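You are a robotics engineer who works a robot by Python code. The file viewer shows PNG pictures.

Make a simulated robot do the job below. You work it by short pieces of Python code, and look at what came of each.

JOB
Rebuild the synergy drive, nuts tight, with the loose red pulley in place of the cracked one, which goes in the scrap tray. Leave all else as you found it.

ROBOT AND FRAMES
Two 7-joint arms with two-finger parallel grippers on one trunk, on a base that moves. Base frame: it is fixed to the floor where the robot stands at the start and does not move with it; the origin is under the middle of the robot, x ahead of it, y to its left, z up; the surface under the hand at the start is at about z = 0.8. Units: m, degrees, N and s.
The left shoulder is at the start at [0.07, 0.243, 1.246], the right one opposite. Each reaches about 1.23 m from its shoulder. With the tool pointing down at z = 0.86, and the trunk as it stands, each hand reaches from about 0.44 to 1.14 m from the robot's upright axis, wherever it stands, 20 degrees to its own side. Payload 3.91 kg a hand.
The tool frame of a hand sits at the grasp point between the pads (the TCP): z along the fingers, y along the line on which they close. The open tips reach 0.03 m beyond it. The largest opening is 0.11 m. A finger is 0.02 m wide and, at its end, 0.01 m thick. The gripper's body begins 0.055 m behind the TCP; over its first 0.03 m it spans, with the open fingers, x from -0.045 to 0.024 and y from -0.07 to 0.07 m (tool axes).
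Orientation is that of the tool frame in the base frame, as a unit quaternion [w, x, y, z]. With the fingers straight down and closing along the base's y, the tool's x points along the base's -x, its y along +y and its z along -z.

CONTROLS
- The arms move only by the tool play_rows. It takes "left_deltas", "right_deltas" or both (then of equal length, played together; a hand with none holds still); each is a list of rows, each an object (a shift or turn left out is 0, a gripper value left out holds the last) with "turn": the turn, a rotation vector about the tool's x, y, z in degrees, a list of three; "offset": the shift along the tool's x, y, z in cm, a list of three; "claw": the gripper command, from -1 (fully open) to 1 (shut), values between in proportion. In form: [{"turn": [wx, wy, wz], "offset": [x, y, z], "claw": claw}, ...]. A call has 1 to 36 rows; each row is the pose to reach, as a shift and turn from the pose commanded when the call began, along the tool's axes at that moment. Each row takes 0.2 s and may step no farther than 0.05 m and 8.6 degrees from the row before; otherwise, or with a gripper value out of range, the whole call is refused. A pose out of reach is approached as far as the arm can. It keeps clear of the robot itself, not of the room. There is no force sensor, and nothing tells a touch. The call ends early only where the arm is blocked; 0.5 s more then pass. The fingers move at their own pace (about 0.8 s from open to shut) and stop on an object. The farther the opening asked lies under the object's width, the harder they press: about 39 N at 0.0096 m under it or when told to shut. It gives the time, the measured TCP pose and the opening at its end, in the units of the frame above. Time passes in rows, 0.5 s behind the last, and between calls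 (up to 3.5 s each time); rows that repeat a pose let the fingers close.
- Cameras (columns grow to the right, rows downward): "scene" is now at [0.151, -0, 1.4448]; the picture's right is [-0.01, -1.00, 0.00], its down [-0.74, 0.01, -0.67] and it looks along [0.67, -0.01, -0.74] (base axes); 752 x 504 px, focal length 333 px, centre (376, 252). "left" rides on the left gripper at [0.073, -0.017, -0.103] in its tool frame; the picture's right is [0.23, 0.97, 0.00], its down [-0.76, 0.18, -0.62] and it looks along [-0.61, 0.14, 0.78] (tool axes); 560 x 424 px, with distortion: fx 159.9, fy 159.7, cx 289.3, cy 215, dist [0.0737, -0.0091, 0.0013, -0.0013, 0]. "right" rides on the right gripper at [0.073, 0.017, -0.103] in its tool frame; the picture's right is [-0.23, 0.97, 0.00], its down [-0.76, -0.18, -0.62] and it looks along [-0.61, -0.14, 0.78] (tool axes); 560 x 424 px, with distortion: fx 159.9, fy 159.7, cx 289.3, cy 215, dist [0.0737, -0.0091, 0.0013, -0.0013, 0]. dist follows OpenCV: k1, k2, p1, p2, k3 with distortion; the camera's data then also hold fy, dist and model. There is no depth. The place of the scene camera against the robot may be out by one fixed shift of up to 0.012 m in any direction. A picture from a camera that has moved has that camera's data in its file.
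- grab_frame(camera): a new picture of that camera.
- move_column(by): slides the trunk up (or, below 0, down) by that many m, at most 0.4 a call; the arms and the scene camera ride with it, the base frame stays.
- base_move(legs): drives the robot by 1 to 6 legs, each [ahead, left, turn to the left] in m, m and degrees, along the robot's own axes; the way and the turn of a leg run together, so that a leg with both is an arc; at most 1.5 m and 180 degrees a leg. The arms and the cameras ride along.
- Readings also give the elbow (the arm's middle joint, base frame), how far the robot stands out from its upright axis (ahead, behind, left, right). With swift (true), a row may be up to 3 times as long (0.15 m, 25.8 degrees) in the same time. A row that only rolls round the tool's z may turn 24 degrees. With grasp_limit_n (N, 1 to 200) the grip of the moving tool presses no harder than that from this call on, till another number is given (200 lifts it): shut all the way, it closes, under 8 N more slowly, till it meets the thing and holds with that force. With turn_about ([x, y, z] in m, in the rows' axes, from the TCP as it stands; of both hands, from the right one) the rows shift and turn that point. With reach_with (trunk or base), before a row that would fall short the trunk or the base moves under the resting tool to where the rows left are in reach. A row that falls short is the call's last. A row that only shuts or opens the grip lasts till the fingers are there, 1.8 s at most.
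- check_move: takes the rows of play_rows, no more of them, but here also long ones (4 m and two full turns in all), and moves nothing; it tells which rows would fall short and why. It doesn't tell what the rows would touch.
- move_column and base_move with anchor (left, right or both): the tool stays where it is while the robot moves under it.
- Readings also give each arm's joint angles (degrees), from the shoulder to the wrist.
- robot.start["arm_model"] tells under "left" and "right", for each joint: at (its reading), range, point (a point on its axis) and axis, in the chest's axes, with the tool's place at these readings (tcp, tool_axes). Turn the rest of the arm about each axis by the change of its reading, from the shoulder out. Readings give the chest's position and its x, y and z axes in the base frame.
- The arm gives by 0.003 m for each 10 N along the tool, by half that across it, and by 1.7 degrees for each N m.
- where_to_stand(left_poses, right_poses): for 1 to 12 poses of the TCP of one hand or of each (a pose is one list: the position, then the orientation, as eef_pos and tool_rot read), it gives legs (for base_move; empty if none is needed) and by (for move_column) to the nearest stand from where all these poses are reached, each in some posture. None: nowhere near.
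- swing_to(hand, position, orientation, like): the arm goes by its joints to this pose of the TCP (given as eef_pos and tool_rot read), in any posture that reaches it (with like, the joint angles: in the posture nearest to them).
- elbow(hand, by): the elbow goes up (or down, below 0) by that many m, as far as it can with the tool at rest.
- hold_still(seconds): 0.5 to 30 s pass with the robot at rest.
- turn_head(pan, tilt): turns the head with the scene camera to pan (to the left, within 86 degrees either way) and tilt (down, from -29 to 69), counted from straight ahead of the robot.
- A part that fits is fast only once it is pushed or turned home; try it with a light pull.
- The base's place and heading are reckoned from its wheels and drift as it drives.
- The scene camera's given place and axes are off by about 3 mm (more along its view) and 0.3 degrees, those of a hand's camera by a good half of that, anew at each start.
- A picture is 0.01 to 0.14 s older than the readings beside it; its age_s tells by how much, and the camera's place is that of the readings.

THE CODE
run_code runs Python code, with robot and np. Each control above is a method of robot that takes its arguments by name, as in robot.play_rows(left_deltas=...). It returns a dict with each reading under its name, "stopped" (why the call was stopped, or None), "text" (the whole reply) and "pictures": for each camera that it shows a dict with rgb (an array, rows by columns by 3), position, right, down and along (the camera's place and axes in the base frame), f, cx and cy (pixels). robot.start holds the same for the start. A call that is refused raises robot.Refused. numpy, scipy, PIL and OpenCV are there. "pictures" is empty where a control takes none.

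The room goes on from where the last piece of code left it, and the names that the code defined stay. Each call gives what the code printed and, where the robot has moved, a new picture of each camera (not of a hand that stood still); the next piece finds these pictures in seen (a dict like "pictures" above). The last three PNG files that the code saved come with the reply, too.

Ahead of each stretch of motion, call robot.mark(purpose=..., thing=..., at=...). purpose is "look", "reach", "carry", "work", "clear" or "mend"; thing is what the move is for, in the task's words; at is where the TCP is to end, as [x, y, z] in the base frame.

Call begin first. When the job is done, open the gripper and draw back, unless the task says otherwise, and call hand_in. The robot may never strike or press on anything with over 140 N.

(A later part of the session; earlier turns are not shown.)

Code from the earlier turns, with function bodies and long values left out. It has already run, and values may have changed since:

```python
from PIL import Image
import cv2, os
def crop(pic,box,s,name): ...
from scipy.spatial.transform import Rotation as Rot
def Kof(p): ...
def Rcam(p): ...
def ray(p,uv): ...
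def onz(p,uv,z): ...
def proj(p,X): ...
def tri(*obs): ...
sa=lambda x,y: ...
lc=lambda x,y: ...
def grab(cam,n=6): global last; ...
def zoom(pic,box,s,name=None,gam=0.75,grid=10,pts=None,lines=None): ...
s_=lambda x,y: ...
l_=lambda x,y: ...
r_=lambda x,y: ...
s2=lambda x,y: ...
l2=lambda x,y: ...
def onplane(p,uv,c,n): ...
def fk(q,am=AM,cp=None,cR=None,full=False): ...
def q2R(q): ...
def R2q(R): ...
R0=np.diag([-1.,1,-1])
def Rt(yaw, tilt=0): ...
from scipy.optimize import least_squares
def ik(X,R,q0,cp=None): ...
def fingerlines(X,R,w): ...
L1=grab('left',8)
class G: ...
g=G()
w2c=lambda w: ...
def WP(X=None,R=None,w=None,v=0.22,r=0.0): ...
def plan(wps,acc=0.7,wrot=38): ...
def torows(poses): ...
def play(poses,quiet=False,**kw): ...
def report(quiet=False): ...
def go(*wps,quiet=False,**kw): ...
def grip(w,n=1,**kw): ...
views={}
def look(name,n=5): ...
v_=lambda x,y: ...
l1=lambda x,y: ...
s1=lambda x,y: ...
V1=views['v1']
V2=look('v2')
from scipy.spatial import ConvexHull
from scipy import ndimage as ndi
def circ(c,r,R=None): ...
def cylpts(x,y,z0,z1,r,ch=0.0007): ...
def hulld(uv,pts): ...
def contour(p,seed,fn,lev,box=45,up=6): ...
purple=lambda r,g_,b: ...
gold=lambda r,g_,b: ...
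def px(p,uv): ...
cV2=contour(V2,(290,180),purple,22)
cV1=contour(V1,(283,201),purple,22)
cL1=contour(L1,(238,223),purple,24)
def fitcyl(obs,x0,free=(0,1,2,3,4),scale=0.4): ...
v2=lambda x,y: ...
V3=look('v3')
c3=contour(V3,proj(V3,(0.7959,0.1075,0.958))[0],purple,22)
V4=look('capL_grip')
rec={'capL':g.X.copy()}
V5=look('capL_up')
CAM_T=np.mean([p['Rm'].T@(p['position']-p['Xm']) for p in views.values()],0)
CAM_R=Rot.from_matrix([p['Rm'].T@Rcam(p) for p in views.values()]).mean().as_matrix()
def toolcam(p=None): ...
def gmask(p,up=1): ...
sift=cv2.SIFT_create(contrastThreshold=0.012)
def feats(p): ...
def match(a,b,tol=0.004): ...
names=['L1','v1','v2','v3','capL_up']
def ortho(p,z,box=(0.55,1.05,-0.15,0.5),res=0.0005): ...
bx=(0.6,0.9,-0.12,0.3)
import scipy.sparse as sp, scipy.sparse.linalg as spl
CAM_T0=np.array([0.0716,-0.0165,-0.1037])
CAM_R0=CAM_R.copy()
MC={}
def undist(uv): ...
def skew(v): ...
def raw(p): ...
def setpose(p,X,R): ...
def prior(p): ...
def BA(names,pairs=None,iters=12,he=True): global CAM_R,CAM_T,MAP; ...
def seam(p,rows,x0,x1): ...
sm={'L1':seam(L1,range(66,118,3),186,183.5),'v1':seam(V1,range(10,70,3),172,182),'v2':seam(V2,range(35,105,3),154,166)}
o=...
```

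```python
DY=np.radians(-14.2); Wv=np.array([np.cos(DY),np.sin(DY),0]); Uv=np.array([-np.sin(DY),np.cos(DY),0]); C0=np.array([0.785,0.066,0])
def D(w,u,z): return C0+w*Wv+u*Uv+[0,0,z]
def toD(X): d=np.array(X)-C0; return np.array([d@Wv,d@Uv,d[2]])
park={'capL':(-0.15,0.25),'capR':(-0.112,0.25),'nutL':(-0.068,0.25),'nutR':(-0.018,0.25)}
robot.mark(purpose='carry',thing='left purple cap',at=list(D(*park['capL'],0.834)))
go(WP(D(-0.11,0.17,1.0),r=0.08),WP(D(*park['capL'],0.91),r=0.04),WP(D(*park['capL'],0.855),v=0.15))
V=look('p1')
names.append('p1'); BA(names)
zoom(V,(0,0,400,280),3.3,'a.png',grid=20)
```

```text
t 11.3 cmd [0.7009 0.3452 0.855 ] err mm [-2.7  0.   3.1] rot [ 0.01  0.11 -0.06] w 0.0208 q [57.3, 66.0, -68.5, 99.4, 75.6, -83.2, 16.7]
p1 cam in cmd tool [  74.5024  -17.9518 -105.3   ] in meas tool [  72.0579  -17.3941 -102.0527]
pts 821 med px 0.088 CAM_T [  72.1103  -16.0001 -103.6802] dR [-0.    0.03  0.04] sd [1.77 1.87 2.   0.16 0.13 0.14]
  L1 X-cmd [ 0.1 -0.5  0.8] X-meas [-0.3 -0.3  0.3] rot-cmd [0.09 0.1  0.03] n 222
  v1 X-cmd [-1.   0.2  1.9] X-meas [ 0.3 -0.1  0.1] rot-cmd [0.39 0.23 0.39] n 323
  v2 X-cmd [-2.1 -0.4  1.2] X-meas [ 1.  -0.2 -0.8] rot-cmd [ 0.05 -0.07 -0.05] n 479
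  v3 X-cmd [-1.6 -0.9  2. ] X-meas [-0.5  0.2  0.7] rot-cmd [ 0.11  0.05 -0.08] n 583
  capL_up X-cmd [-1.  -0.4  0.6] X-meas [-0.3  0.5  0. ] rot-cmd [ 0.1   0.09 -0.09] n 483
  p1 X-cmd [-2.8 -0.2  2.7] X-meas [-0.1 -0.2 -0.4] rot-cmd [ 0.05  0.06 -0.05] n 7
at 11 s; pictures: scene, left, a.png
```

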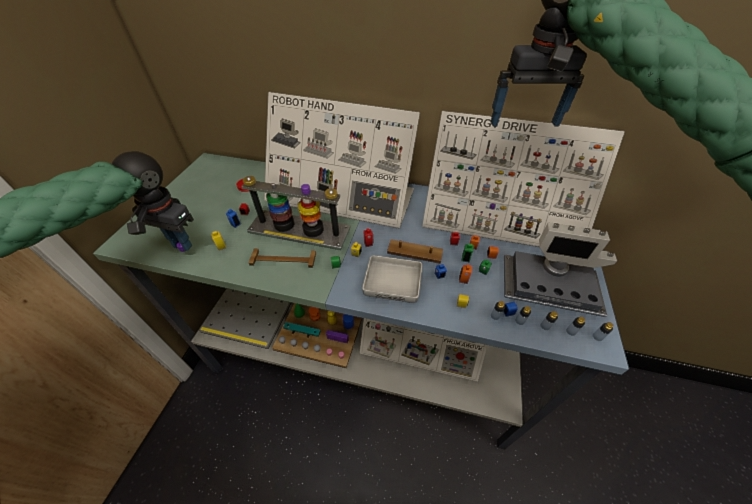

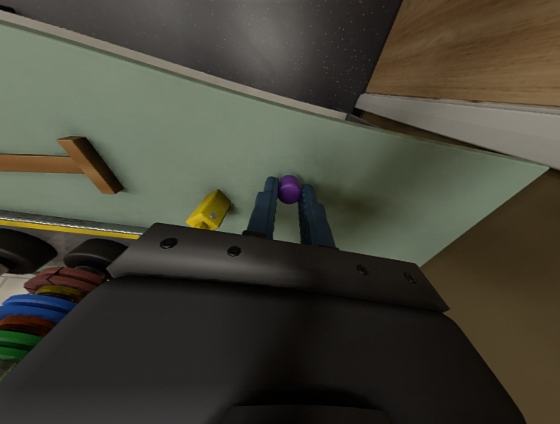

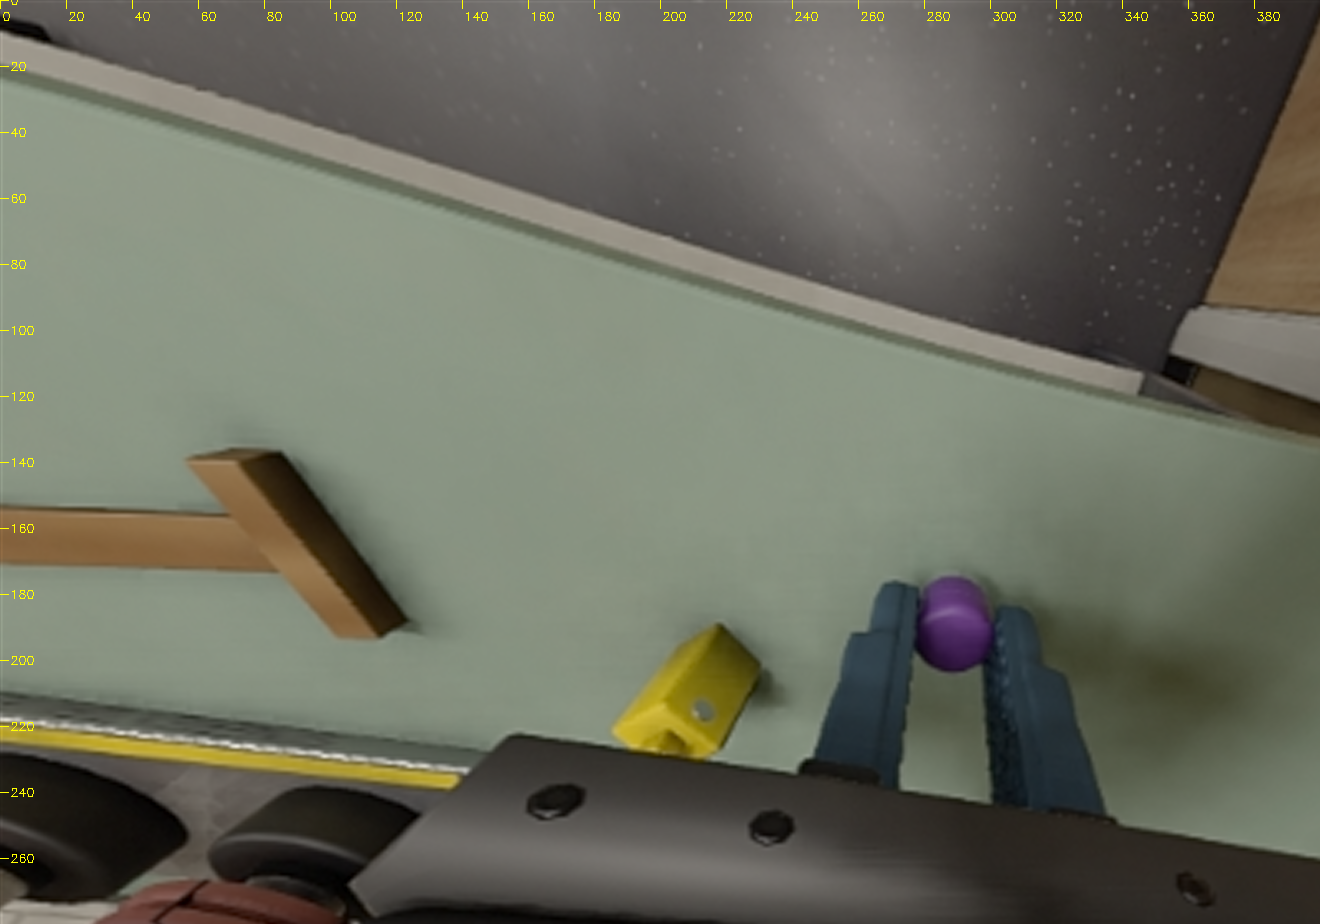

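```python
P1=views['p1']
zoom(P1,(45,125,135,205),12,'a.png')
zoom(V1,(300,70,330,125),16,'b.png')
zoom(P1,(0,205,150,370),7,'c.png',gam=0.6)
p_=lambda x,y:(x/3.3,y/3.3)
def zbelow(p,uv,X):
    o,r=ray(p,uv); s=((X-o)[:2]@r[:2])/(r[:2]@r[:2]); return o+r*s
for a,b,c in [((991,94),(240,461),(281,452)),((973,257),(378,638),(407,623))]:
    X,e=tri((V1,v_(*a)),(P1,p_(*b))); print(X,e,zbelow(P1,p_(*c),X))
```

```text
[0.6586 0.1737 0.8131] [0.0, 0.0] [0.6587 0.1737 0.8034]
[0.7075 0.1712 0.8142] [0.0002, 0.0002] [0.7077 0.1713 0.8042]
at 11 s; pictures: a.png, b.png, c.png
```

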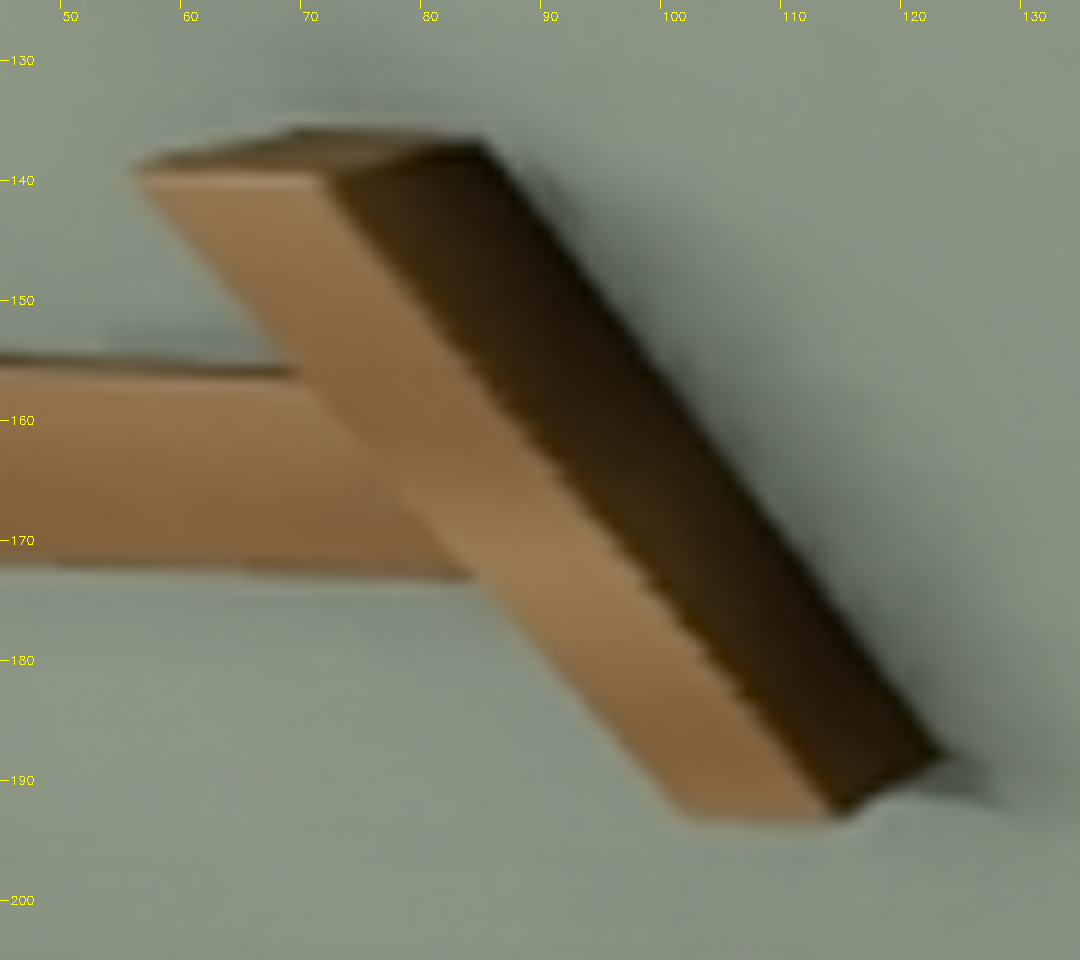

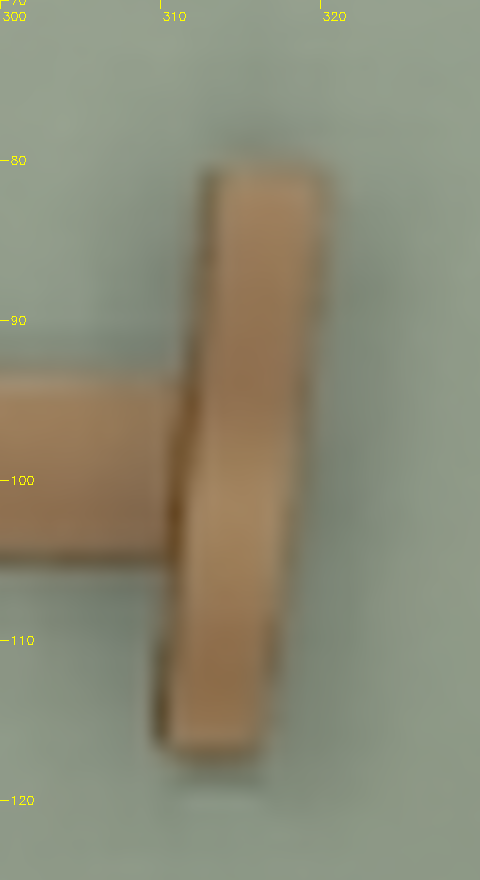

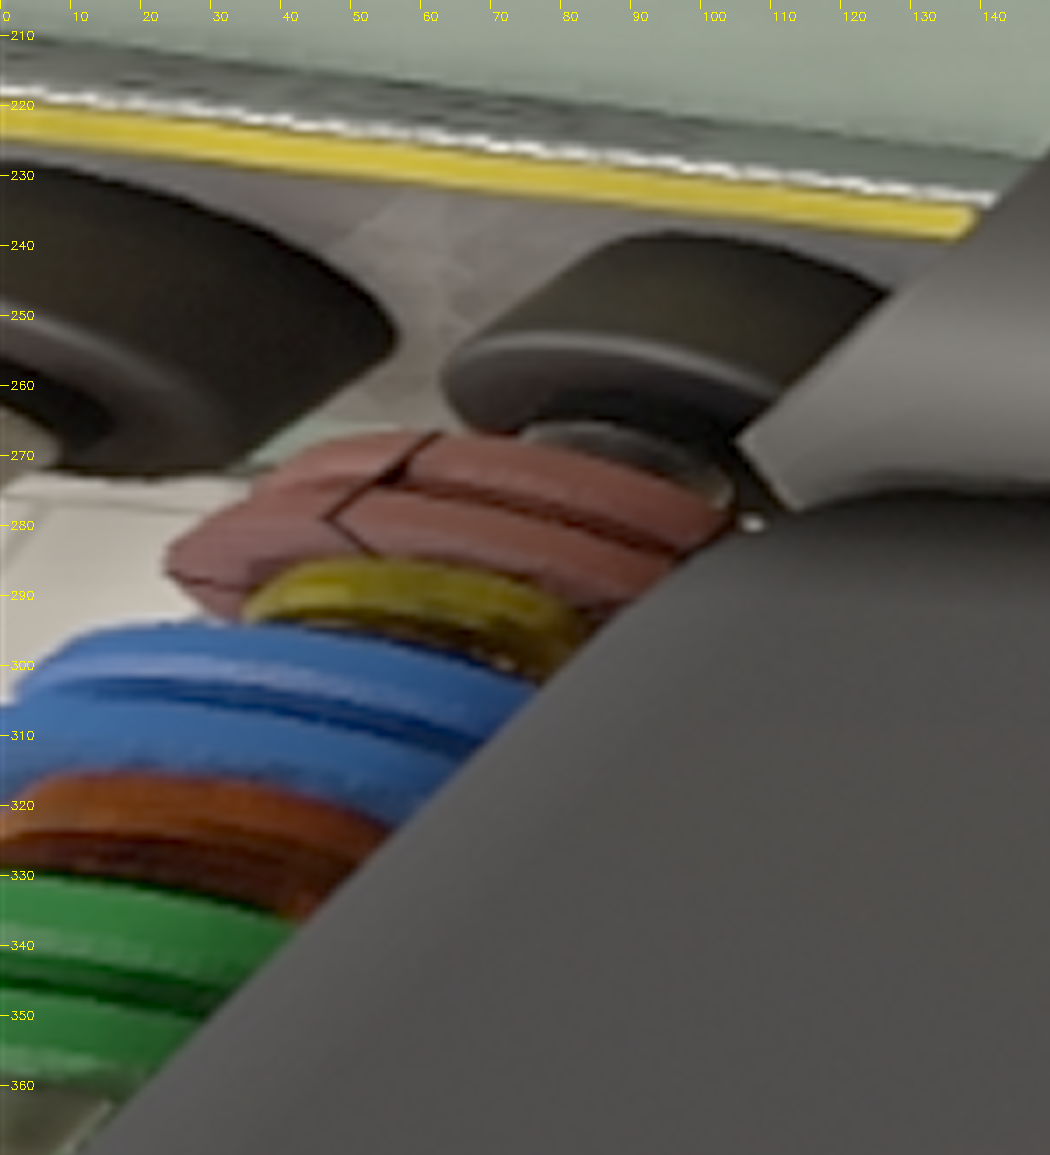

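```python
go(WP(D(*park['capL'],0.835),v=0.06))
V=look('p1_down')
zoom(V,(230,130,350,240),8,'a.png')
cR=[(p,contour(p,proj(p,D(0,-0.0425,0.958))[0],purple,24)) for p in (V2,V3,V5)]+[(V1,contour(V1,(226,181.5),purple,22)[:0])][:0]
print('capR',fitcyl(cR,[0.774,0.025,0.9434,0.961,0.0105],free=(0,1)),fitcyl(cR,[0.774,0.025,0.9434,0.961,0.0105]))
for nm,u,ps in [('nutR',-0.1075,(V1,V2,V3,V5)),('nutL',0.1075,(V2,V3,V5))]:
    ob=[]
    for p in ps:
        sd=proj(p,D(-0.01,u,0.953))[0]; ob.append((p,contour(p,sd,gold,38 if nm=='nutL' else 48)))
    c=D(0,u,0); print(nm,fitcyl(ob,[c[0],c[1],0.9434,0.953,0.016]),fitcyl(ob,[c[0],c[1],0.9434,0.953,0.016],free=(0,1,3,4)))
```

```text
t 12.3 cmd [0.7009 0.3452 0.835 ] err mm [-1.7 -1.   2.6] rot [ 0.01  0.11 -0.06] w 0.0208 q [56.1, 65.3, -68.8, 98.4, 74.7, -81.8, 16.4]
p1_down cam in cmd tool [  72.693   -17.3634 -106.4   ] in meas tool [  71.4779  -16.0985 -103.6542]
capR (array([0.7745, 0.0252, 0.9434, 0.961 , 0.0105]), 0.171) (array([0.7744, 0.0254, 0.9439, 0.9613, 0.0105]), 0.149)
nutR (array([ 0.7592, -0.0387,  0.9454,  0.9544,  0.0145]), 0.217) (array([ 0.7596, -0.0405,  0.9434,  0.9527,  0.0146]), 0.281)
nutL (array([0.813 , 0.1726, 0.9435, 0.9531, 0.0146]), 0.134) (array([0.8131, 0.1726, 0.9434, 0.953 , 0.0146]), 0.134)
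at 12 s; pictures: scene, left, a.png
```

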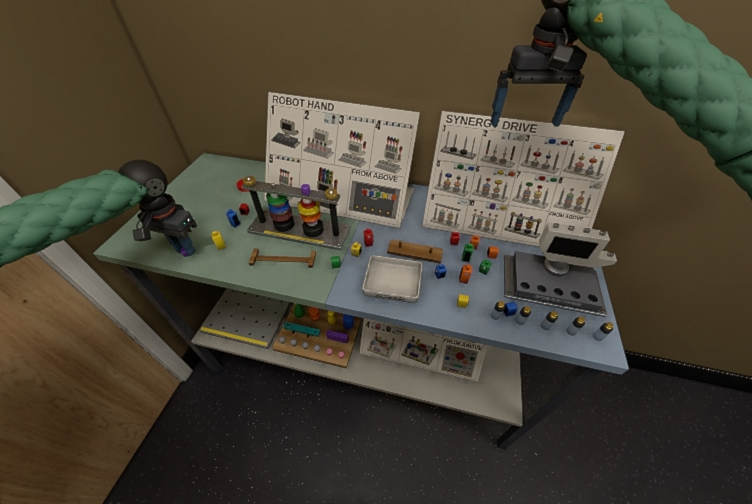

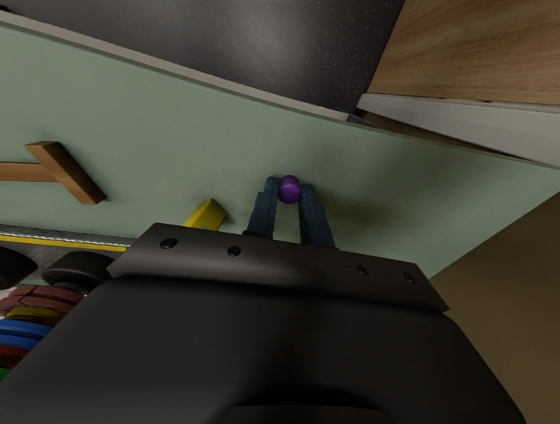

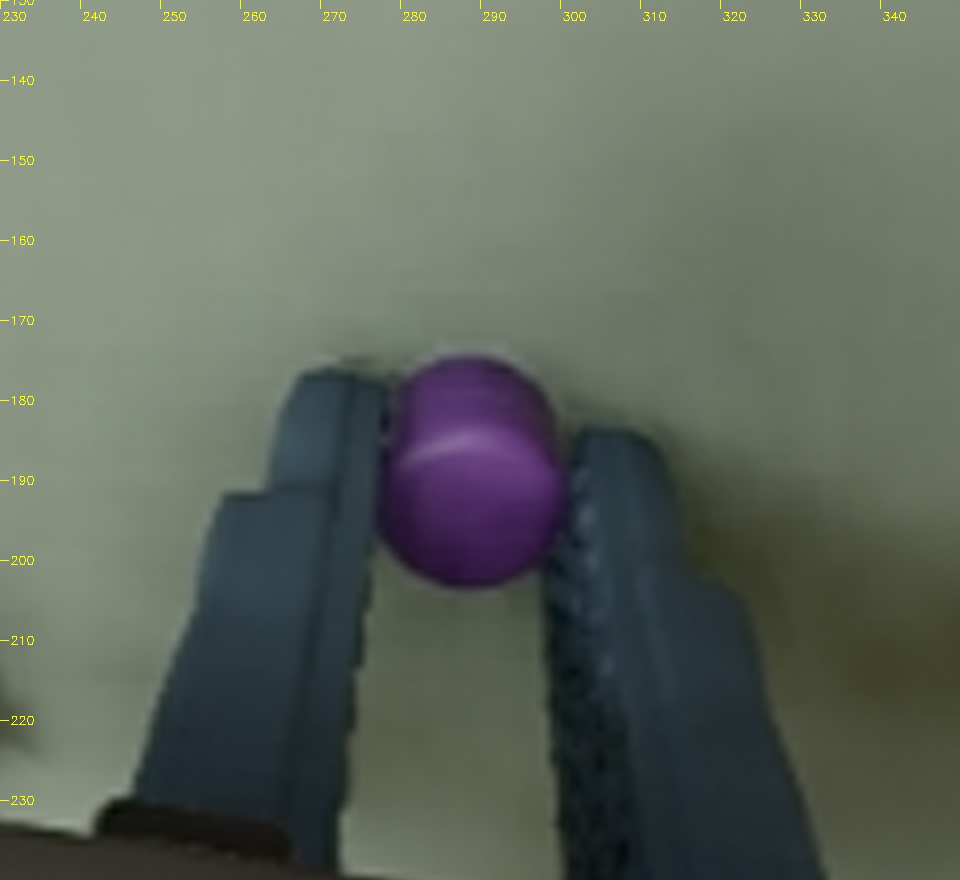

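```python
robot.mark(purpose='clear',thing='left purple cap',at=list(g.X))
put={'capL':g.X.copy()}
grip(0.038)
V=look('capL_put')
def intool(p,c,x0,free=(0,1)):
    # fit a cylinder in tool axes (z along the fingers)
    return fitcyl([(toolcam(),c)],x0,free=free)
for n in ['v3','capL_grip','capL_up','p1_down','capL_put']:
    c=contour(views[n],(288,190),purple,15 if 'p' == n[0] or 'put' in n else 22); print(n,intool(views[n],c,[0,0,0.018,0.0356,0.0105]))
names+=['p1_down','capL_put']; BA(names)
zoom(V,(230,130,350,240),8,'a.png')
```

```text
t 12.9 cmd [0.7009 0.3452 0.835 ] err mm [-1.7 -1.2  2.8] rot [-0.08  0.24 -0.17] w 0.0377 q [56.1, 65.3, -68.8, 98.4, 74.8, -81.9, 16.3]
capL_put cam in cmd tool [  72.5964  -17.3375 -106.6   ] in meas tool [  71.5796  -16.2537 -103.4952]
v3 (array([0.0013, 0.0006, 0.018 , 0.0356, 0.0105]), 0.109)
capL_grip (array([0.0011, 0.0002, 0.018 , 0.0356, 0.0105]), 0.169)
capL_up (array([0.001 , 0.    , 0.018 , 0.0356, 0.0105]), 0.257)
p1_down (array([0.0012, 0.0007, 0.018 , 0.0356, 0.0105]), 0.346)
capL_put (array([ 0.0012, -0.0004,  0.018 ,  0.0356,  0.0105]), 0.316)
pts 921 med px 0.092 CAM_T [  72.1905  -15.7321 -103.6846] dR [ 0.1   0.06 -0.05] sd [1.76 1.85 2.   0.15 0.12 0.13]
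  L1 X-cmd [ 0.1 -0.6  0.8] X-meas [-0.3 -0.4  0.3] rot-cmd [0.09 0.11 0.03] n 222
  v1 X-cmd [-0.9  0.2  1.9] X-meas [ 0.4 -0.1  0.1] rot-cmd [0.38 0.2  0.37] n 324
  v2 X-cmd [-2.2 -0.4  1.2] X-meas [ 0.9 -0.2 -0.8] rot-cmd [ 0.04 -0.07 -0.06] n 477
  v3 X-cmd [-1.6 -0.9  2. ] X-meas [-0.5  0.2  0.7] rot-cmd [ 0.12  0.05 -0.09] n 581
  capL_up X-cmd [-1.1 -0.4  0.6] X-meas [-0.4  0.5  0. ] rot-cmd [ 0.1   0.09 -0.09] n 482
  p1 X-cmd [-2.7 -0.1  2.7] X-meas [-0.  -0.2 -0.4] rot-cmd [ 0.02  0.04 -0.02] n 105
  p1_down X-cmd [-1.6 -0.9  2.7] X-meas [0.1 0.1 0.1] rot-cmd [ 0.08  0.18 -0.11] n 105
  capL_put X-cmd [-1.6 -1.   2.8] X-meas [ 0.1  0.2 -0. ] rot-cmd [ 0.04  0.19 -0.09] n 68
at 13 s; pictures: scene, left, a.png
```

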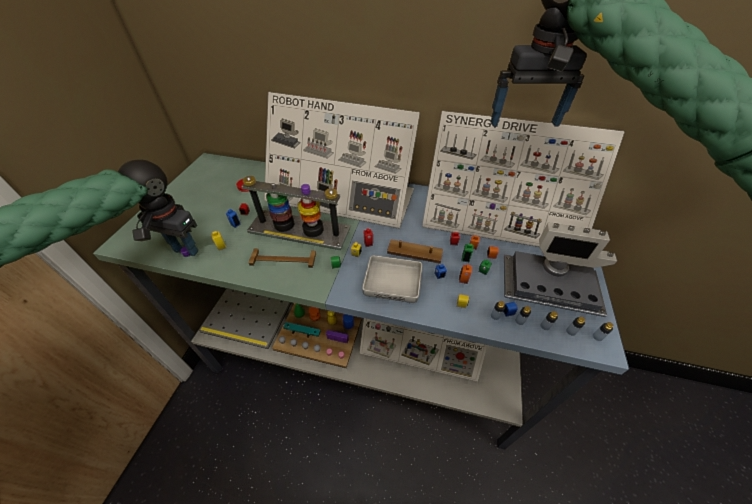

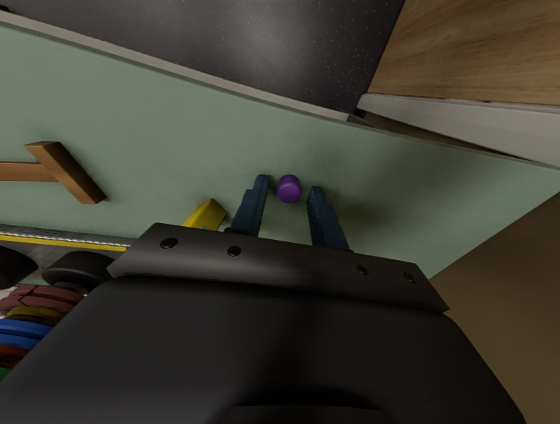

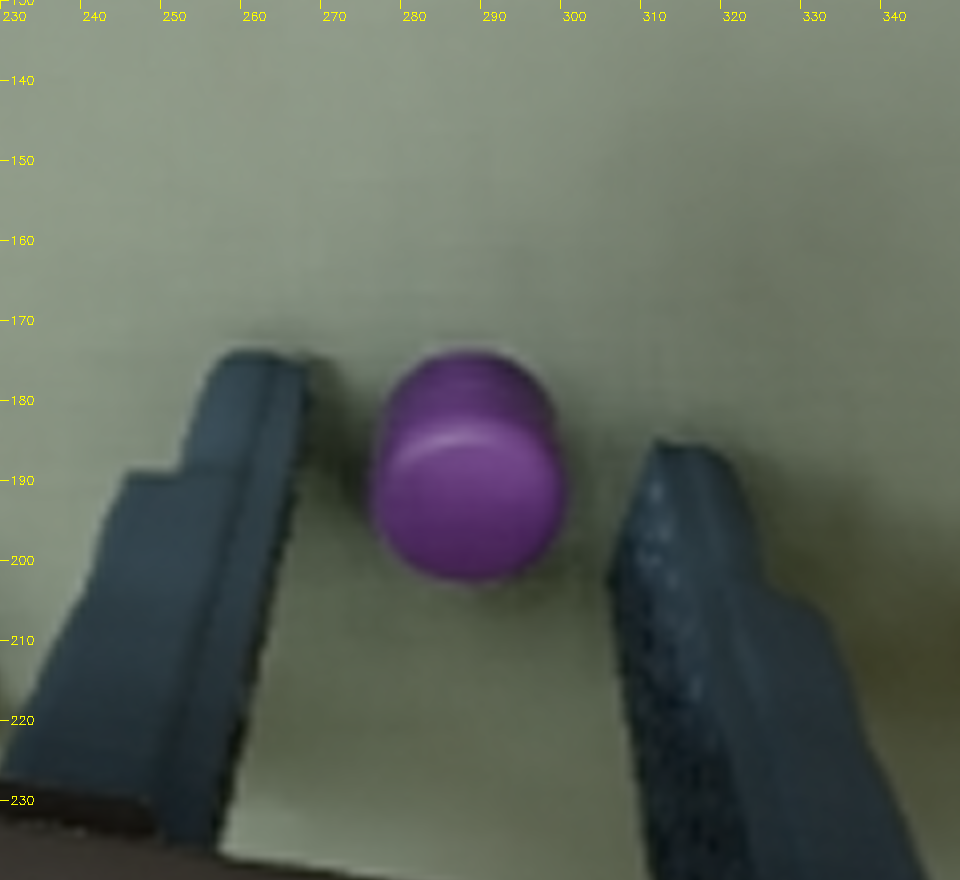

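```python
def edgepts(p,uvh,rng=2.0,mask=None,minG=3):
    # uvh: points of a convex outline; returns sub-pixel colour edges along its normals
    h=uvh[ConvexHull(uvh).vertices]; h=np.vstack([h,h[:1]]); s=np.r_[0,np.cumsum(np.linalg.norm(np.diff(h,axis=0),axis=1))]
    ss=np.arange(0,s[-1],0.8); f=lambda t:np.stack([np.interp(t%s[-1],s,h[:,0]),np.interp(t%s[-1],s,h[:,1])],1)
    c=f(ss); tg=f(ss+.7)-f(ss-.7); tg/=np.linalg.norm(tg,axis=1)[:,None]; nm=np.stack([tg[:,1],-tg[:,0]],1)
    return edgealong(p,c,nm,rng,mask,minG)
def edgealong(p,c,nm,rng=2.0,mask=None,minG=3):
    if 'spl' not in p: p['spl']=[ndi.spline_filter(ndi.gaussian_filter(np.asarray(p['rgb'],float)[...,k],0.5),3) for k in range(3)]
    ts=np.arange(-rng-.1,rng+.11,0.1); Q=c[:,None]+nm[:,None]*ts[None,:,None]
    I=np.stack([ndi.map_coordinates(p['spl'][k],[Q[...,1],Q[...,0]],order=3,prefilter=False,mode='nearest') for k in range(3)],-1)
    dI=(I[:,2:]-I[:,:-2])/0.2; lum=dI.mean(-1,keepdims=True); Gm=np.sqrt(((dI-lum)**2).sum(-1)*4+3*lum[...,0]**2*0.5)
    k=Gm.argmax(1); ok=(k>0)&(k<Gm.shape[1]-1)&(Gm.max(1)>minG)
    e=c+nm*ts[1:-1][k][:,None]
    ok&=(e[:,0]>2)&(e[:,1]>2)&(e[:,0]<p['rgb'].shape[1]-3)&(e[:,1]<p['rgb'].shape[0]-3)
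    if mask is not None: ok&=mask(e)
    return e[ok]
def fingermask(p,pad=1.5):
    tc=toolcam(); hs=[]
    for s in(-1,1):
        P=[[x,s*(p['w']/2+d),z] for x in(-.0095,.0095) for d,z in((0,.029),(.009,.029),(0,-.055),(.016,-.055),(.016,.008))]
        hs.append(proj(tc,P))
    hs.append(np.array([(90,260),(155,222),(420,262),(455,310),(535,424),(0,424),(0,380)],float))
    return lambda e:np.all([hulld(h,e)>pad for h in hs],0)
def efit(ps,x0,free=(0,1),tool=False,rngs=(3,2,1.3),extra=None):
    x=np.array(x0,float)
    for rg in rngs:
        ob=[]
        for p in ps:
            cam=toolcam() if tool else p; m=fingermask(p)
            if extra: m0=m; m=lambda e,m0=m0,p=p:m0(e)&extra(p,e)
            ob.append((cam,edgepts(p,proj(cam,cylpts(*x)),rg,m)))
        x,e=fitcyl(ob,x,free,scale=0.3)
    return x,e,[len(o[1]) for o in ob]
for n in ['v3','capL_grip','capL_up','p1_down']: print(n,efit([views[n]],[0.001,0,0.018,0.0356,0.0105],tool=True))
print(efit([views['capL_put']],[0.001,0,0.019,0.0366,0.0105],tool=True))
print('capL',efit([V1,V2,V3],[0.7954,0.1081,0.9434,0.961,0.0105],free=range(5)))
print('capR',efit([V2,V3,V5],[0.7745,0.0252,0.9434,0.961,0.0105],free=range(5)))
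print('nutR',efit([V1,V2,V3,V5],[0.7596,-0.0405,0.9434,0.9527,0.0146],free=range(5)))
print('nutL',efit([V2,V3,V5],[0.8131,0.1726,0.9434,0.953,0.0146],free=range(5)))
tgt=np.array([0.7761,0.0261,0.977])
robot.mark(purpose='reach',thing='right purple cap',at=list(tgt))
go(WP(g.X+[0,0,0.09],r=0.05),WP(D(-0.10,0.17,1.01),r=0.07),WP(tgt+[0,0,0.035],r=0.025),WP(tgt,v=0.08))
V=look('capR_at')
print(efit([V],[0.0,0,0.018,0.0356,0.0105],tool=True))
zoom(V,(180,110,400,240),6,'a.png')
```

```text
v3 (array([0.0013, 0.0007, 0.018 , 0.0356, 0.0105]), 0.103, [107])
capL_grip (array([ 0.0008, -0.0002,  0.018 ,  0.0356,  0.0105]), 0.188, [55])
capL_up (array([ 0.0007, -0.0001,  0.018 ,  0.0356,  0.0105]), 0.101, [54])
p1_down (array([0.0008, 0.    , 0.018 , 0.0356, 0.0105]), 0.192, [55])
(array([ 0.001 , -0.0002,  0.019 ,  0.0366,  0.0105]), 0.102, [101])
capL (array([0.7954, 0.1085, 0.9432, 0.9609, 0.0105]), 0.1, [63, 95, 106])
capR (array([0.7747, 0.0257, 0.9435, 0.961 , 0.0107]), 0.101, [111, 132, 112])
nutR (array([ 0.7595, -0.0388,  0.9441,  0.9544,  0.0147]), 0.186, [91, 174, 208, 167])
nutL (array([0.8123, 0.1721, 0.944 , 0.954 , 0.0147]), 0.101, [112, 125, 105])
t 16.8 cmd [0.7761 0.0261 0.977 ] err mm [-1.  -0.7  1. ] rot [ 0.04  0.34 -0.17] w 0.0377 q [69.3, 39.2, -68.7, 98.0, 74.7, -99.5, 39.4]
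capR_at cam in cmd tool [  73.4728  -15.96   -105.7   ] in meas tool [  73.2636  -15.3286 -104.2539]
(array([-0.0001, -0.0011,  0.018 ,  0.0356,  0.0105]), 0.204, [107])
at 17 s; pictures: scene, left, a.png
```

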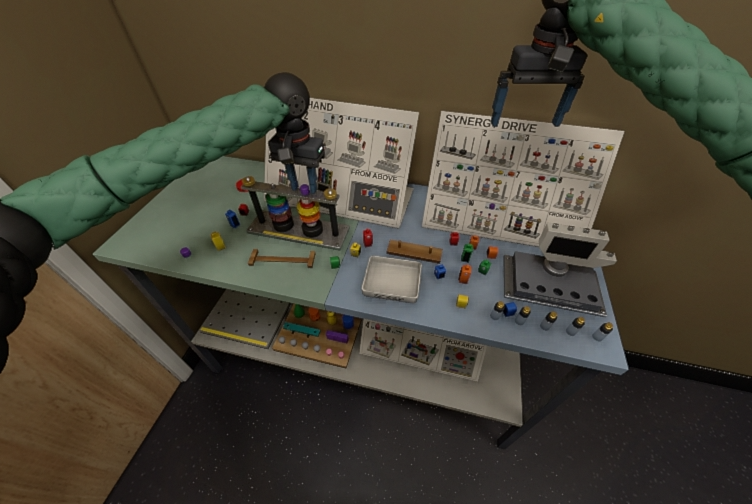

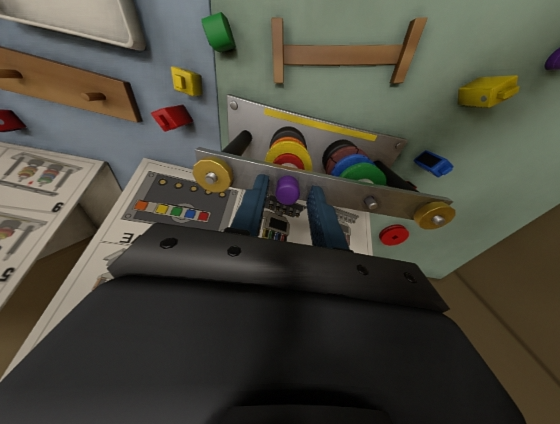

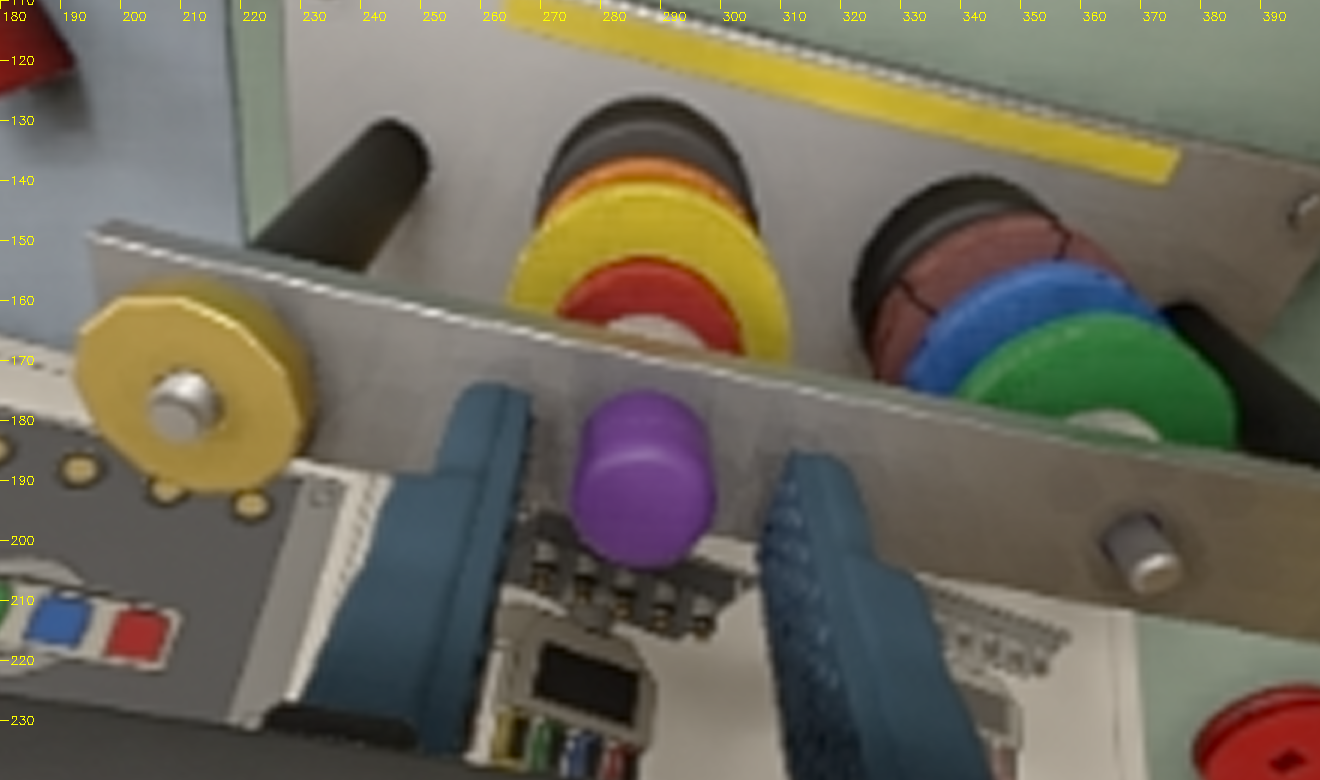

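```python
robot.mark(purpose='work',thing='right purple cap',at=list(g.X+[0,0,0.028]))
X=g.X-0.001*Uv
play([(X,g.R,0.028),(X,g.R,0.0)])
look('capR_grip'); rec['capR']=g.X.copy()
go(WP(g.X+[0,0,0.028],v=0.06))
V=look('capR_up'); print(g.r['left_elbow'])
print(efit([views['capR_grip']],[0.0,0,0.018,0.0356,0.0105],tool=True),efit([V],[0.0,0,0.018,0.0356,0.0105],tool=True))
zoom(V,(180,110,400,240),6,'a.png')
```

```text
t 17.8 cmd [0.7759 0.0251 0.977 ] err mm [-0.8 -0.6  1.8] rot [ 0.26  0.2  -0.06] w 0.021 q [69.4, 39.0, -68.8, 97.9, 74.8, -99.6, 39.4]
capR_grip cam in cmd tool [  72.0032  -16.6331 -106.    ] in meas tool [  71.888   -15.5459 -103.9323]
t 18.8 cmd [0.7759 0.0251 1.005 ] err mm [-1.3 -0.5  1.7] rot [ 0.26  0.2  -0.06] w 0.021 q [71.2, 39.1, -68.5, 98.4, 76.5, -101.0, 39.9]
capR_up cam in cmd tool [  73.9748  -16.2296 -104.4   ] in meas tool [  73.3445  -15.1163 -102.4243]
[0.4547, 0.4063, 1.1167]
(array([ 0.0003, -0.0002,  0.018 ,  0.0356,  0.0105]), 0.213, [56]) (array([ 0.0003, -0.0003,  0.018 ,  0.0356,  0.0105]), 0.216, [53])
at 19 s; pictures: scene, left, a.png
```

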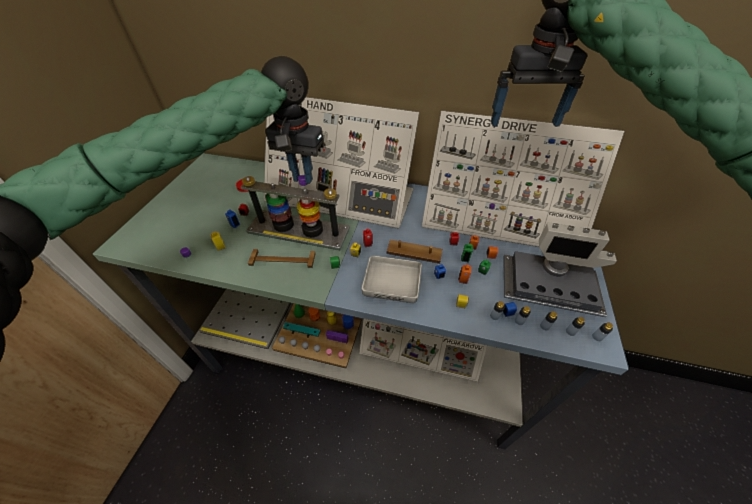

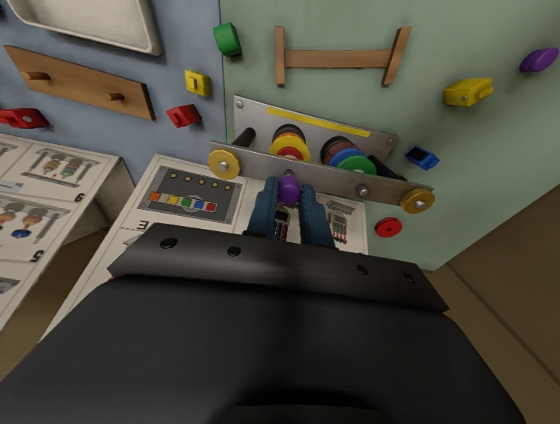

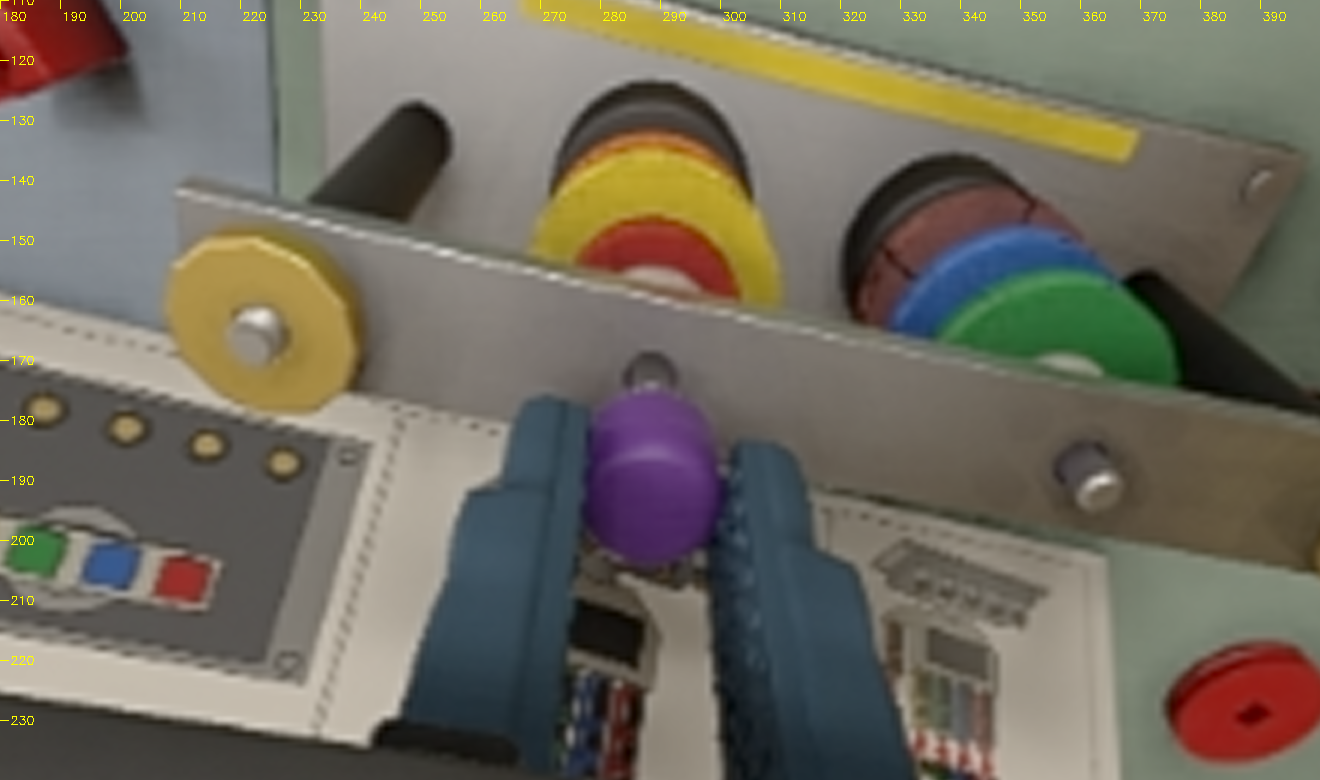

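```python
def carry_to(name,z,zc=1.005,via=None):
    w,u=park[name]; tgt=D(w,u,z)
    robot.mark(purpose='carry',thing=THING[name],at=list(tgt))
    cur=toD(g.X); f=(0.17-cur[1])/(u-cur[1]); 
    go(WP(D(cur[0]+(w-cur[0])*max(f,0.3),max(0.175,cur[1]+0.03),zc),r=0.07),WP(D(w,u,z+0.075),r=0.04),WP(D(w,u,z+0.012),v=0.2),WP(tgt,v=0.05))
THING={'capL':'left purple cap','capR':'right purple cap','nutL':'left nut','nutR':'right nut'}
carry_to('capR',0.834)
look('capR_down')
robot.mark(purpose='clear',thing='right purple cap',at=list(g.X))
put['capR']=g.X.copy(); grip(0.042)
V=look('capR_put')
print(efit([views['capR_down']],[0.0,0,0.018,0.0356,0.0105],tool=True),efit([V],[0.0,0,0.018,0.0356,0.0105],tool=True))
names+=['capR_at','capR_up']; BA(names)
def polypts(x,y,z0,z1,r,ph,n=12):
    a=np.radians(ph)+np.arange(n)*2*np.pi/n; q=np.stack([x+r*np.cos(a),y+r*np.sin(a)],1)
    return np.vstack([np.c_[q,np.full(n,z0)],np.c_[q,np.full(n,z1)]])
def nutfit(ps,x0,free=range(5),tool=False):
    best=None; free=list(free)
    xc,_,_=efit(ps,x0,free=free,tool=tool)
    ob=[((toolcam() if tool else p),edgepts(p,proj(toolcam() if tool else p,cylpts(*xc)),1.5,fingermask(p))) for p in ps]
    for ph in (0,10,20):
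        def f(v):
            x=xc.copy(); x[free]=v[:-1]
            if 4 not in free: x[4]=0.0149
            return np.concatenate([hulld(proj(p,polypts(*x,v[-1]*1000)),c) for p,c in ob])
        s=least_squares(f,np.r_[xc[free],ph/1000],loss='cauchy',f_scale=0.3,x_scale=0.001)
        if best is None or s.cost<best.cost: best=s
    x=xc.copy(); x[free]=best.x[:-1]
    return x,round(best.x[-1]*1000%30,1),round(float(np.median(np.abs(best.fun))),3)
VR=views['capR_at'];VU=views['capR_up']
print('nutR',nutfit([V1,V2,V3,V5,VR,VU],[0.7595,-0.0388,0.944,0.954,0.0147]))
print('nutL',nutfit([V2,V3,V5,VR,VU],[0.8123,0.1721,0.944,0.954,0.0147]))
zoom(V,(180,110,400,240),5,'a.png')
```

```text
t 21.6 cmd [0.7377 0.3358 0.834 ] err mm [-1.7  2.   3.1] rot [ 0.14  0.21 -0.06] w 0.021 q [57.2, 61.4, -68.2, 93.4, 74.1, -83.1, 14.8]
capR_down cam in cmd tool [  74.7684  -14.7912 -107.1   ] in meas tool [  72.9927  -16.161  -103.7159]
t 22.8 cmd [0.7377 0.3358 0.834 ] err mm [-1.6 -1.6  0.6] rot [ 0.14  0.21 -0.06] w 0.0415 q [57.2, 61.3, -68.3, 93.4, 74.1, -83.2, 15.0]
capR_put cam in cmd tool [  71.9048  -17.7509 -106.8   ] in meas tool [  71.1673  -15.6641 -105.9229]
(array([ 0.0004, -0.    ,  0.018 ,  0.0356,  0.0105]), 0.096, [54]) (array([0.0014, 0.002 , 0.018 , 0.0356, 0.0105]), 0.102, [103])
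pts 1338 med px 0.097 CAM_T [  72.3264  -15.6494 -103.6704] dR [ 0.06  0.05 -0.01] sd [1.74 1.81 1.99 0.13 0.12 0.11]
  L1 X-cmd [ 0.  -0.6  0.9] X-meas [-0.4 -0.4  0.4] rot-cmd [0.09 0.12 0.03] n 263
  v1 X-cmd [-0.9  0.2  1.8] X-meas [ 0.4 -0.1  0. ] rot-cmd [0.37 0.22 0.37] n 428
  v2 X-cmd [-2.1 -0.4  1.2] X-meas [ 1.  -0.2 -0.8] rot-cmd [ 0.06 -0.06 -0.05] n 530
  v3 X-cmd [-1.6 -0.9  1.9] X-meas [-0.5  0.2  0.6] rot-cmd [ 0.12  0.06 -0.08] n 606
  capL_up X-cmd [-1.  -0.5  0.6] X-meas [-0.3  0.4  0. ] rot-cmd [ 0.11  0.09 -0.08] n 555
  p1 X-cmd [-2.6 -0.3  2.8] X-meas [ 0.1 -0.4 -0.3] rot-cmd [ 0.02  0.06 -0.03] n 12
  p1_down X-cmd [-1.9 -0.9  2.7] X-meas [-0.1  0.   0.1] rot-cmd [ 0.08  0.13 -0.09] n 10
  capL_put X-cmd [-1.6 -0.7  2.6] X-meas [ 0.1  0.4 -0.2] rot-cmd [ 0.04  0.22 -0.11] n 9
  capR_at X-cmd [-1.3 -0.1  1.5] X-meas [-0.3  0.6  0.5] rot-cmd [ 0.11  0.19 -0.07] n 549
  capR_up X-cmd [-1.7 -0.2  1.1] X-meas [-0.4  0.3 -0.6] rot-cmd [ 0.18  0.26 -0.09] n 590
nutR (array([ 0.7593, -0.0385,  0.9447,  0.9539,  0.0149]), np.float64(16.5), 0.139)
nutL (array([0.8123, 0.1722, 0.9446, 0.9535, 0.015 ]), np.float64(15.4), 0.097)
at 23 s; pictures: scene, left, a.png
```

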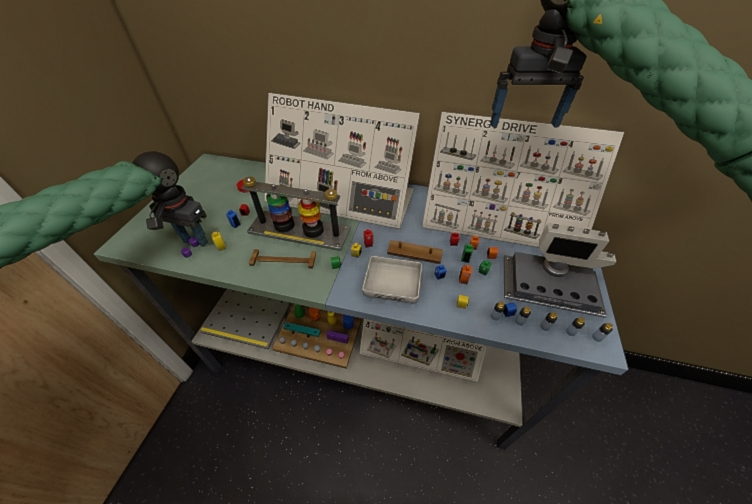

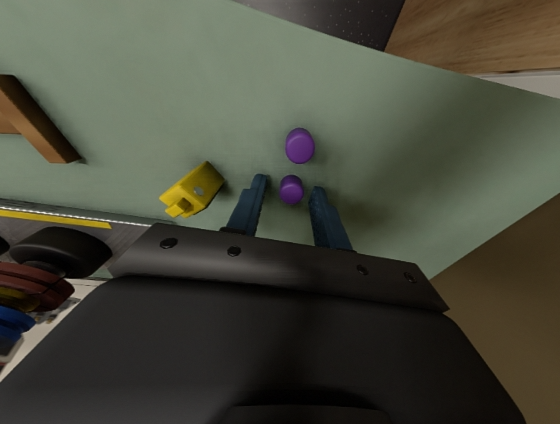

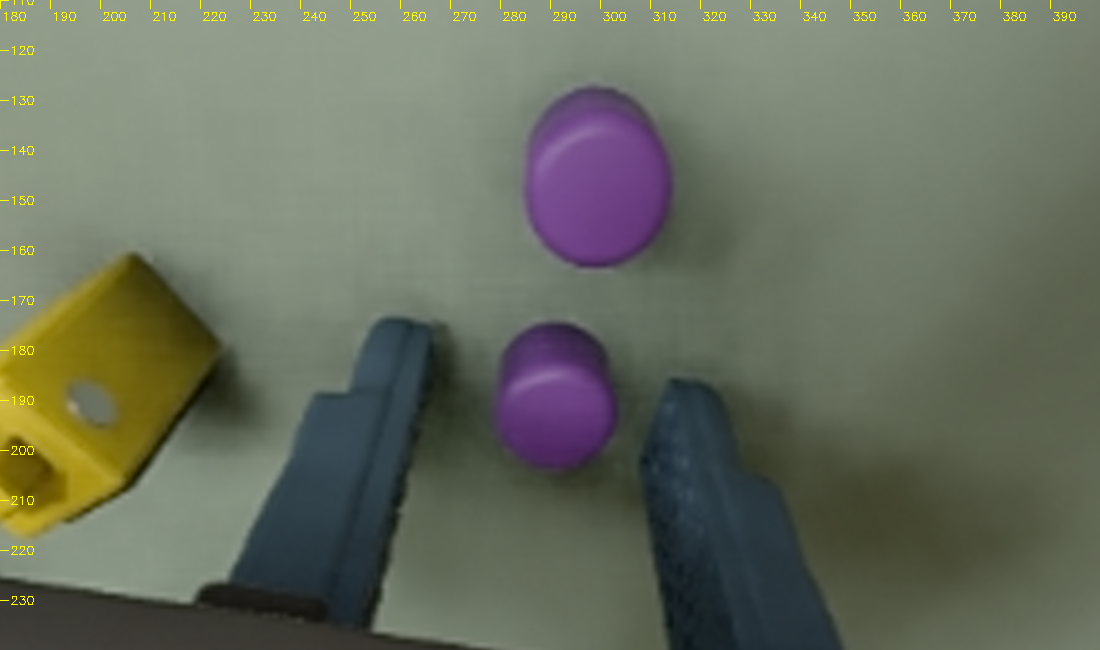

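```python
NL=np.array([0.8123,0.1722,0]); NR=np.array([0.7593,-0.0385,0]); ERR=np.array([-0.0015,-0.0004,0.0014])
robot.mark(purpose='reach',thing='left nut',at=list(NL+[0,0,0.974]))
tgt=NL+[0,0,0.998]-ERR
ps=plan([WP(g.X+[0,0,0.04],v=0.15),WP(D(-0.09,0.24,0.97),Rt(-85),r=0.04),WP(D(-0.03,0.15,1.012),Rt(-140),r=0.03),WP(tgt,Rt(-179.2),0.046)],wrot=41)
print(len(ps),robot.check_move(left_deltas=torows(ps))['text'])
play(ps)
V=look('nL_hover'); print(g.r['text'])
names.append('nL_hover'); BA(names)
print(nutfit([V],[0.8123,0.1722,0.9446,0.9535,0.015],free=(0,1)))
zoom(V,(180,100,400,240),6,'a.png')
```

```text
23 every row is in reach
t 28.6 cmd [0.8138 0.1726 0.9966] err mm [-0.3 -0.8  1.7] rot [ 0.23  0.23 -0.11] w 0.0459 q [75.4, 48.6, -73.9, 92.2, 80.1, -95.2, -137.6]
nL_hover cam in cmd tool [  71.322   -15.4057 -104.5   ] in meas tool [  71.1921  -16.7561 -103.0173]
time: 28.6
left_eef_pos: [0.8135, 0.1718, 0.9983]
left_tool_rot: [-0.002, 1.0, 0.006, -0.002]
left_gripper_width: 0.0459
left_joint angles: [75.4, 48.6, -73.9, 92.2, 80.1, -95.2, -137.6]
left_elbow: [0.4052, 0.4744, 1.1567]
right_eef_pos: [0.7422, -0.4381, 1.16]
right_tool_rot: [-0.001, 0.0, 1.0, -0.001]
right_gripper_width: 0.11
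right_joint angles: [73.0, 46.8, -54.0, 102.6, -97.4, 114.9, -129.6]
right_elbow: [0.4127, -0.7653, 1.1516]
left joints allow a turn about the tool's z of: [30.0, -310.0]
trunk travel left (down, up): [-0.691, 0.249]
robot x, y, heading: [-0.0398, -0.1493, 0.0]
stands out: [0.952, 0.27, 0.717, 0.715]
chest position: [-0.0268, -0.1493, 1.2422]
chest axes: [[0.9999, 0.0007, -0.0104], [-0.0007, 1.0, -0.0001], [0.0104, 0.0001, 0.9999]]
head pan, tilt: [-0.5, 47.1]
pts 1381 med px 0.095 CAM_T [  71.5894  -15.0855 -103.6779] dR [ 0.07  0.07 -0.04] sd [0.52 0.46 1.99 0.06 0.1  0.1 ]
  L1 X-cmd [ 0.1 -0.7  0.9] X-meas [-0.3 -0.5  0.4] rot-cmd [0.09 0.11 0.02] n 265
  v1 X-cmd [-0.9  0.2  1.8] X-meas [ 0.4 -0.1 -0. ] rot-cmd [0.36 0.22 0.36] n 434
  v2 X-cmd [-2.2 -0.4  1.2] X-meas [ 0.9 -0.2 -0.8] rot-cmd [ 0.06 -0.06 -0.05] n 544
  v3 X-cmd [-1.6 -0.9  1.9] X-meas [-0.5  0.2  0.6] rot-cmd [ 0.12  0.06 -0.08] n 614
  capL_up X-cmd [-1.1 -0.4  0.6] X-meas [-0.4  0.5 -0. ] rot-cmd [ 0.11  0.09 -0.08] n 559
  p1 X-cmd [-2.6 -0.3  2.8] X-meas [ 0.1 -0.3 -0.3] rot-cmd [ 0.02  0.06 -0.03] n 12
  p1_down X-cmd [-1.8 -0.9  2.7] X-meas [-0.1  0.1  0.1] rot-cmd [ 0.07  0.14 -0.08] n 11
  capL_put X-cmd [-1.6 -0.7  2.6] X-meas [ 0.1  0.4 -0.2] rot-cmd [ 0.04  0.22 -0.11] n 9
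  capR_at X-cmd [-1.3 -0.1  1.6] X-meas [-0.3  0.6  0.6] rot-cmd [ 0.11  0.19 -0.07] n 552
  capR_up X-cmd [-1.7 -0.2  1.2] X-meas [-0.4  0.4 -0.5] rot-cmd [ 0.18  0.26 -0.09] n 592
  nL_hover X-cmd [-0.4 -0.8  1.5] X-meas [-0.1  0.  -0.2] rot-cmd [ 0.21  0.23 -0.1 ] n 69
(array([0.8117, 0.171 , 0.9446, 0.9535, 0.015 ]), np.float64(15.1), 0.171)
at 29 s; pictures: scene, left, a.png
```

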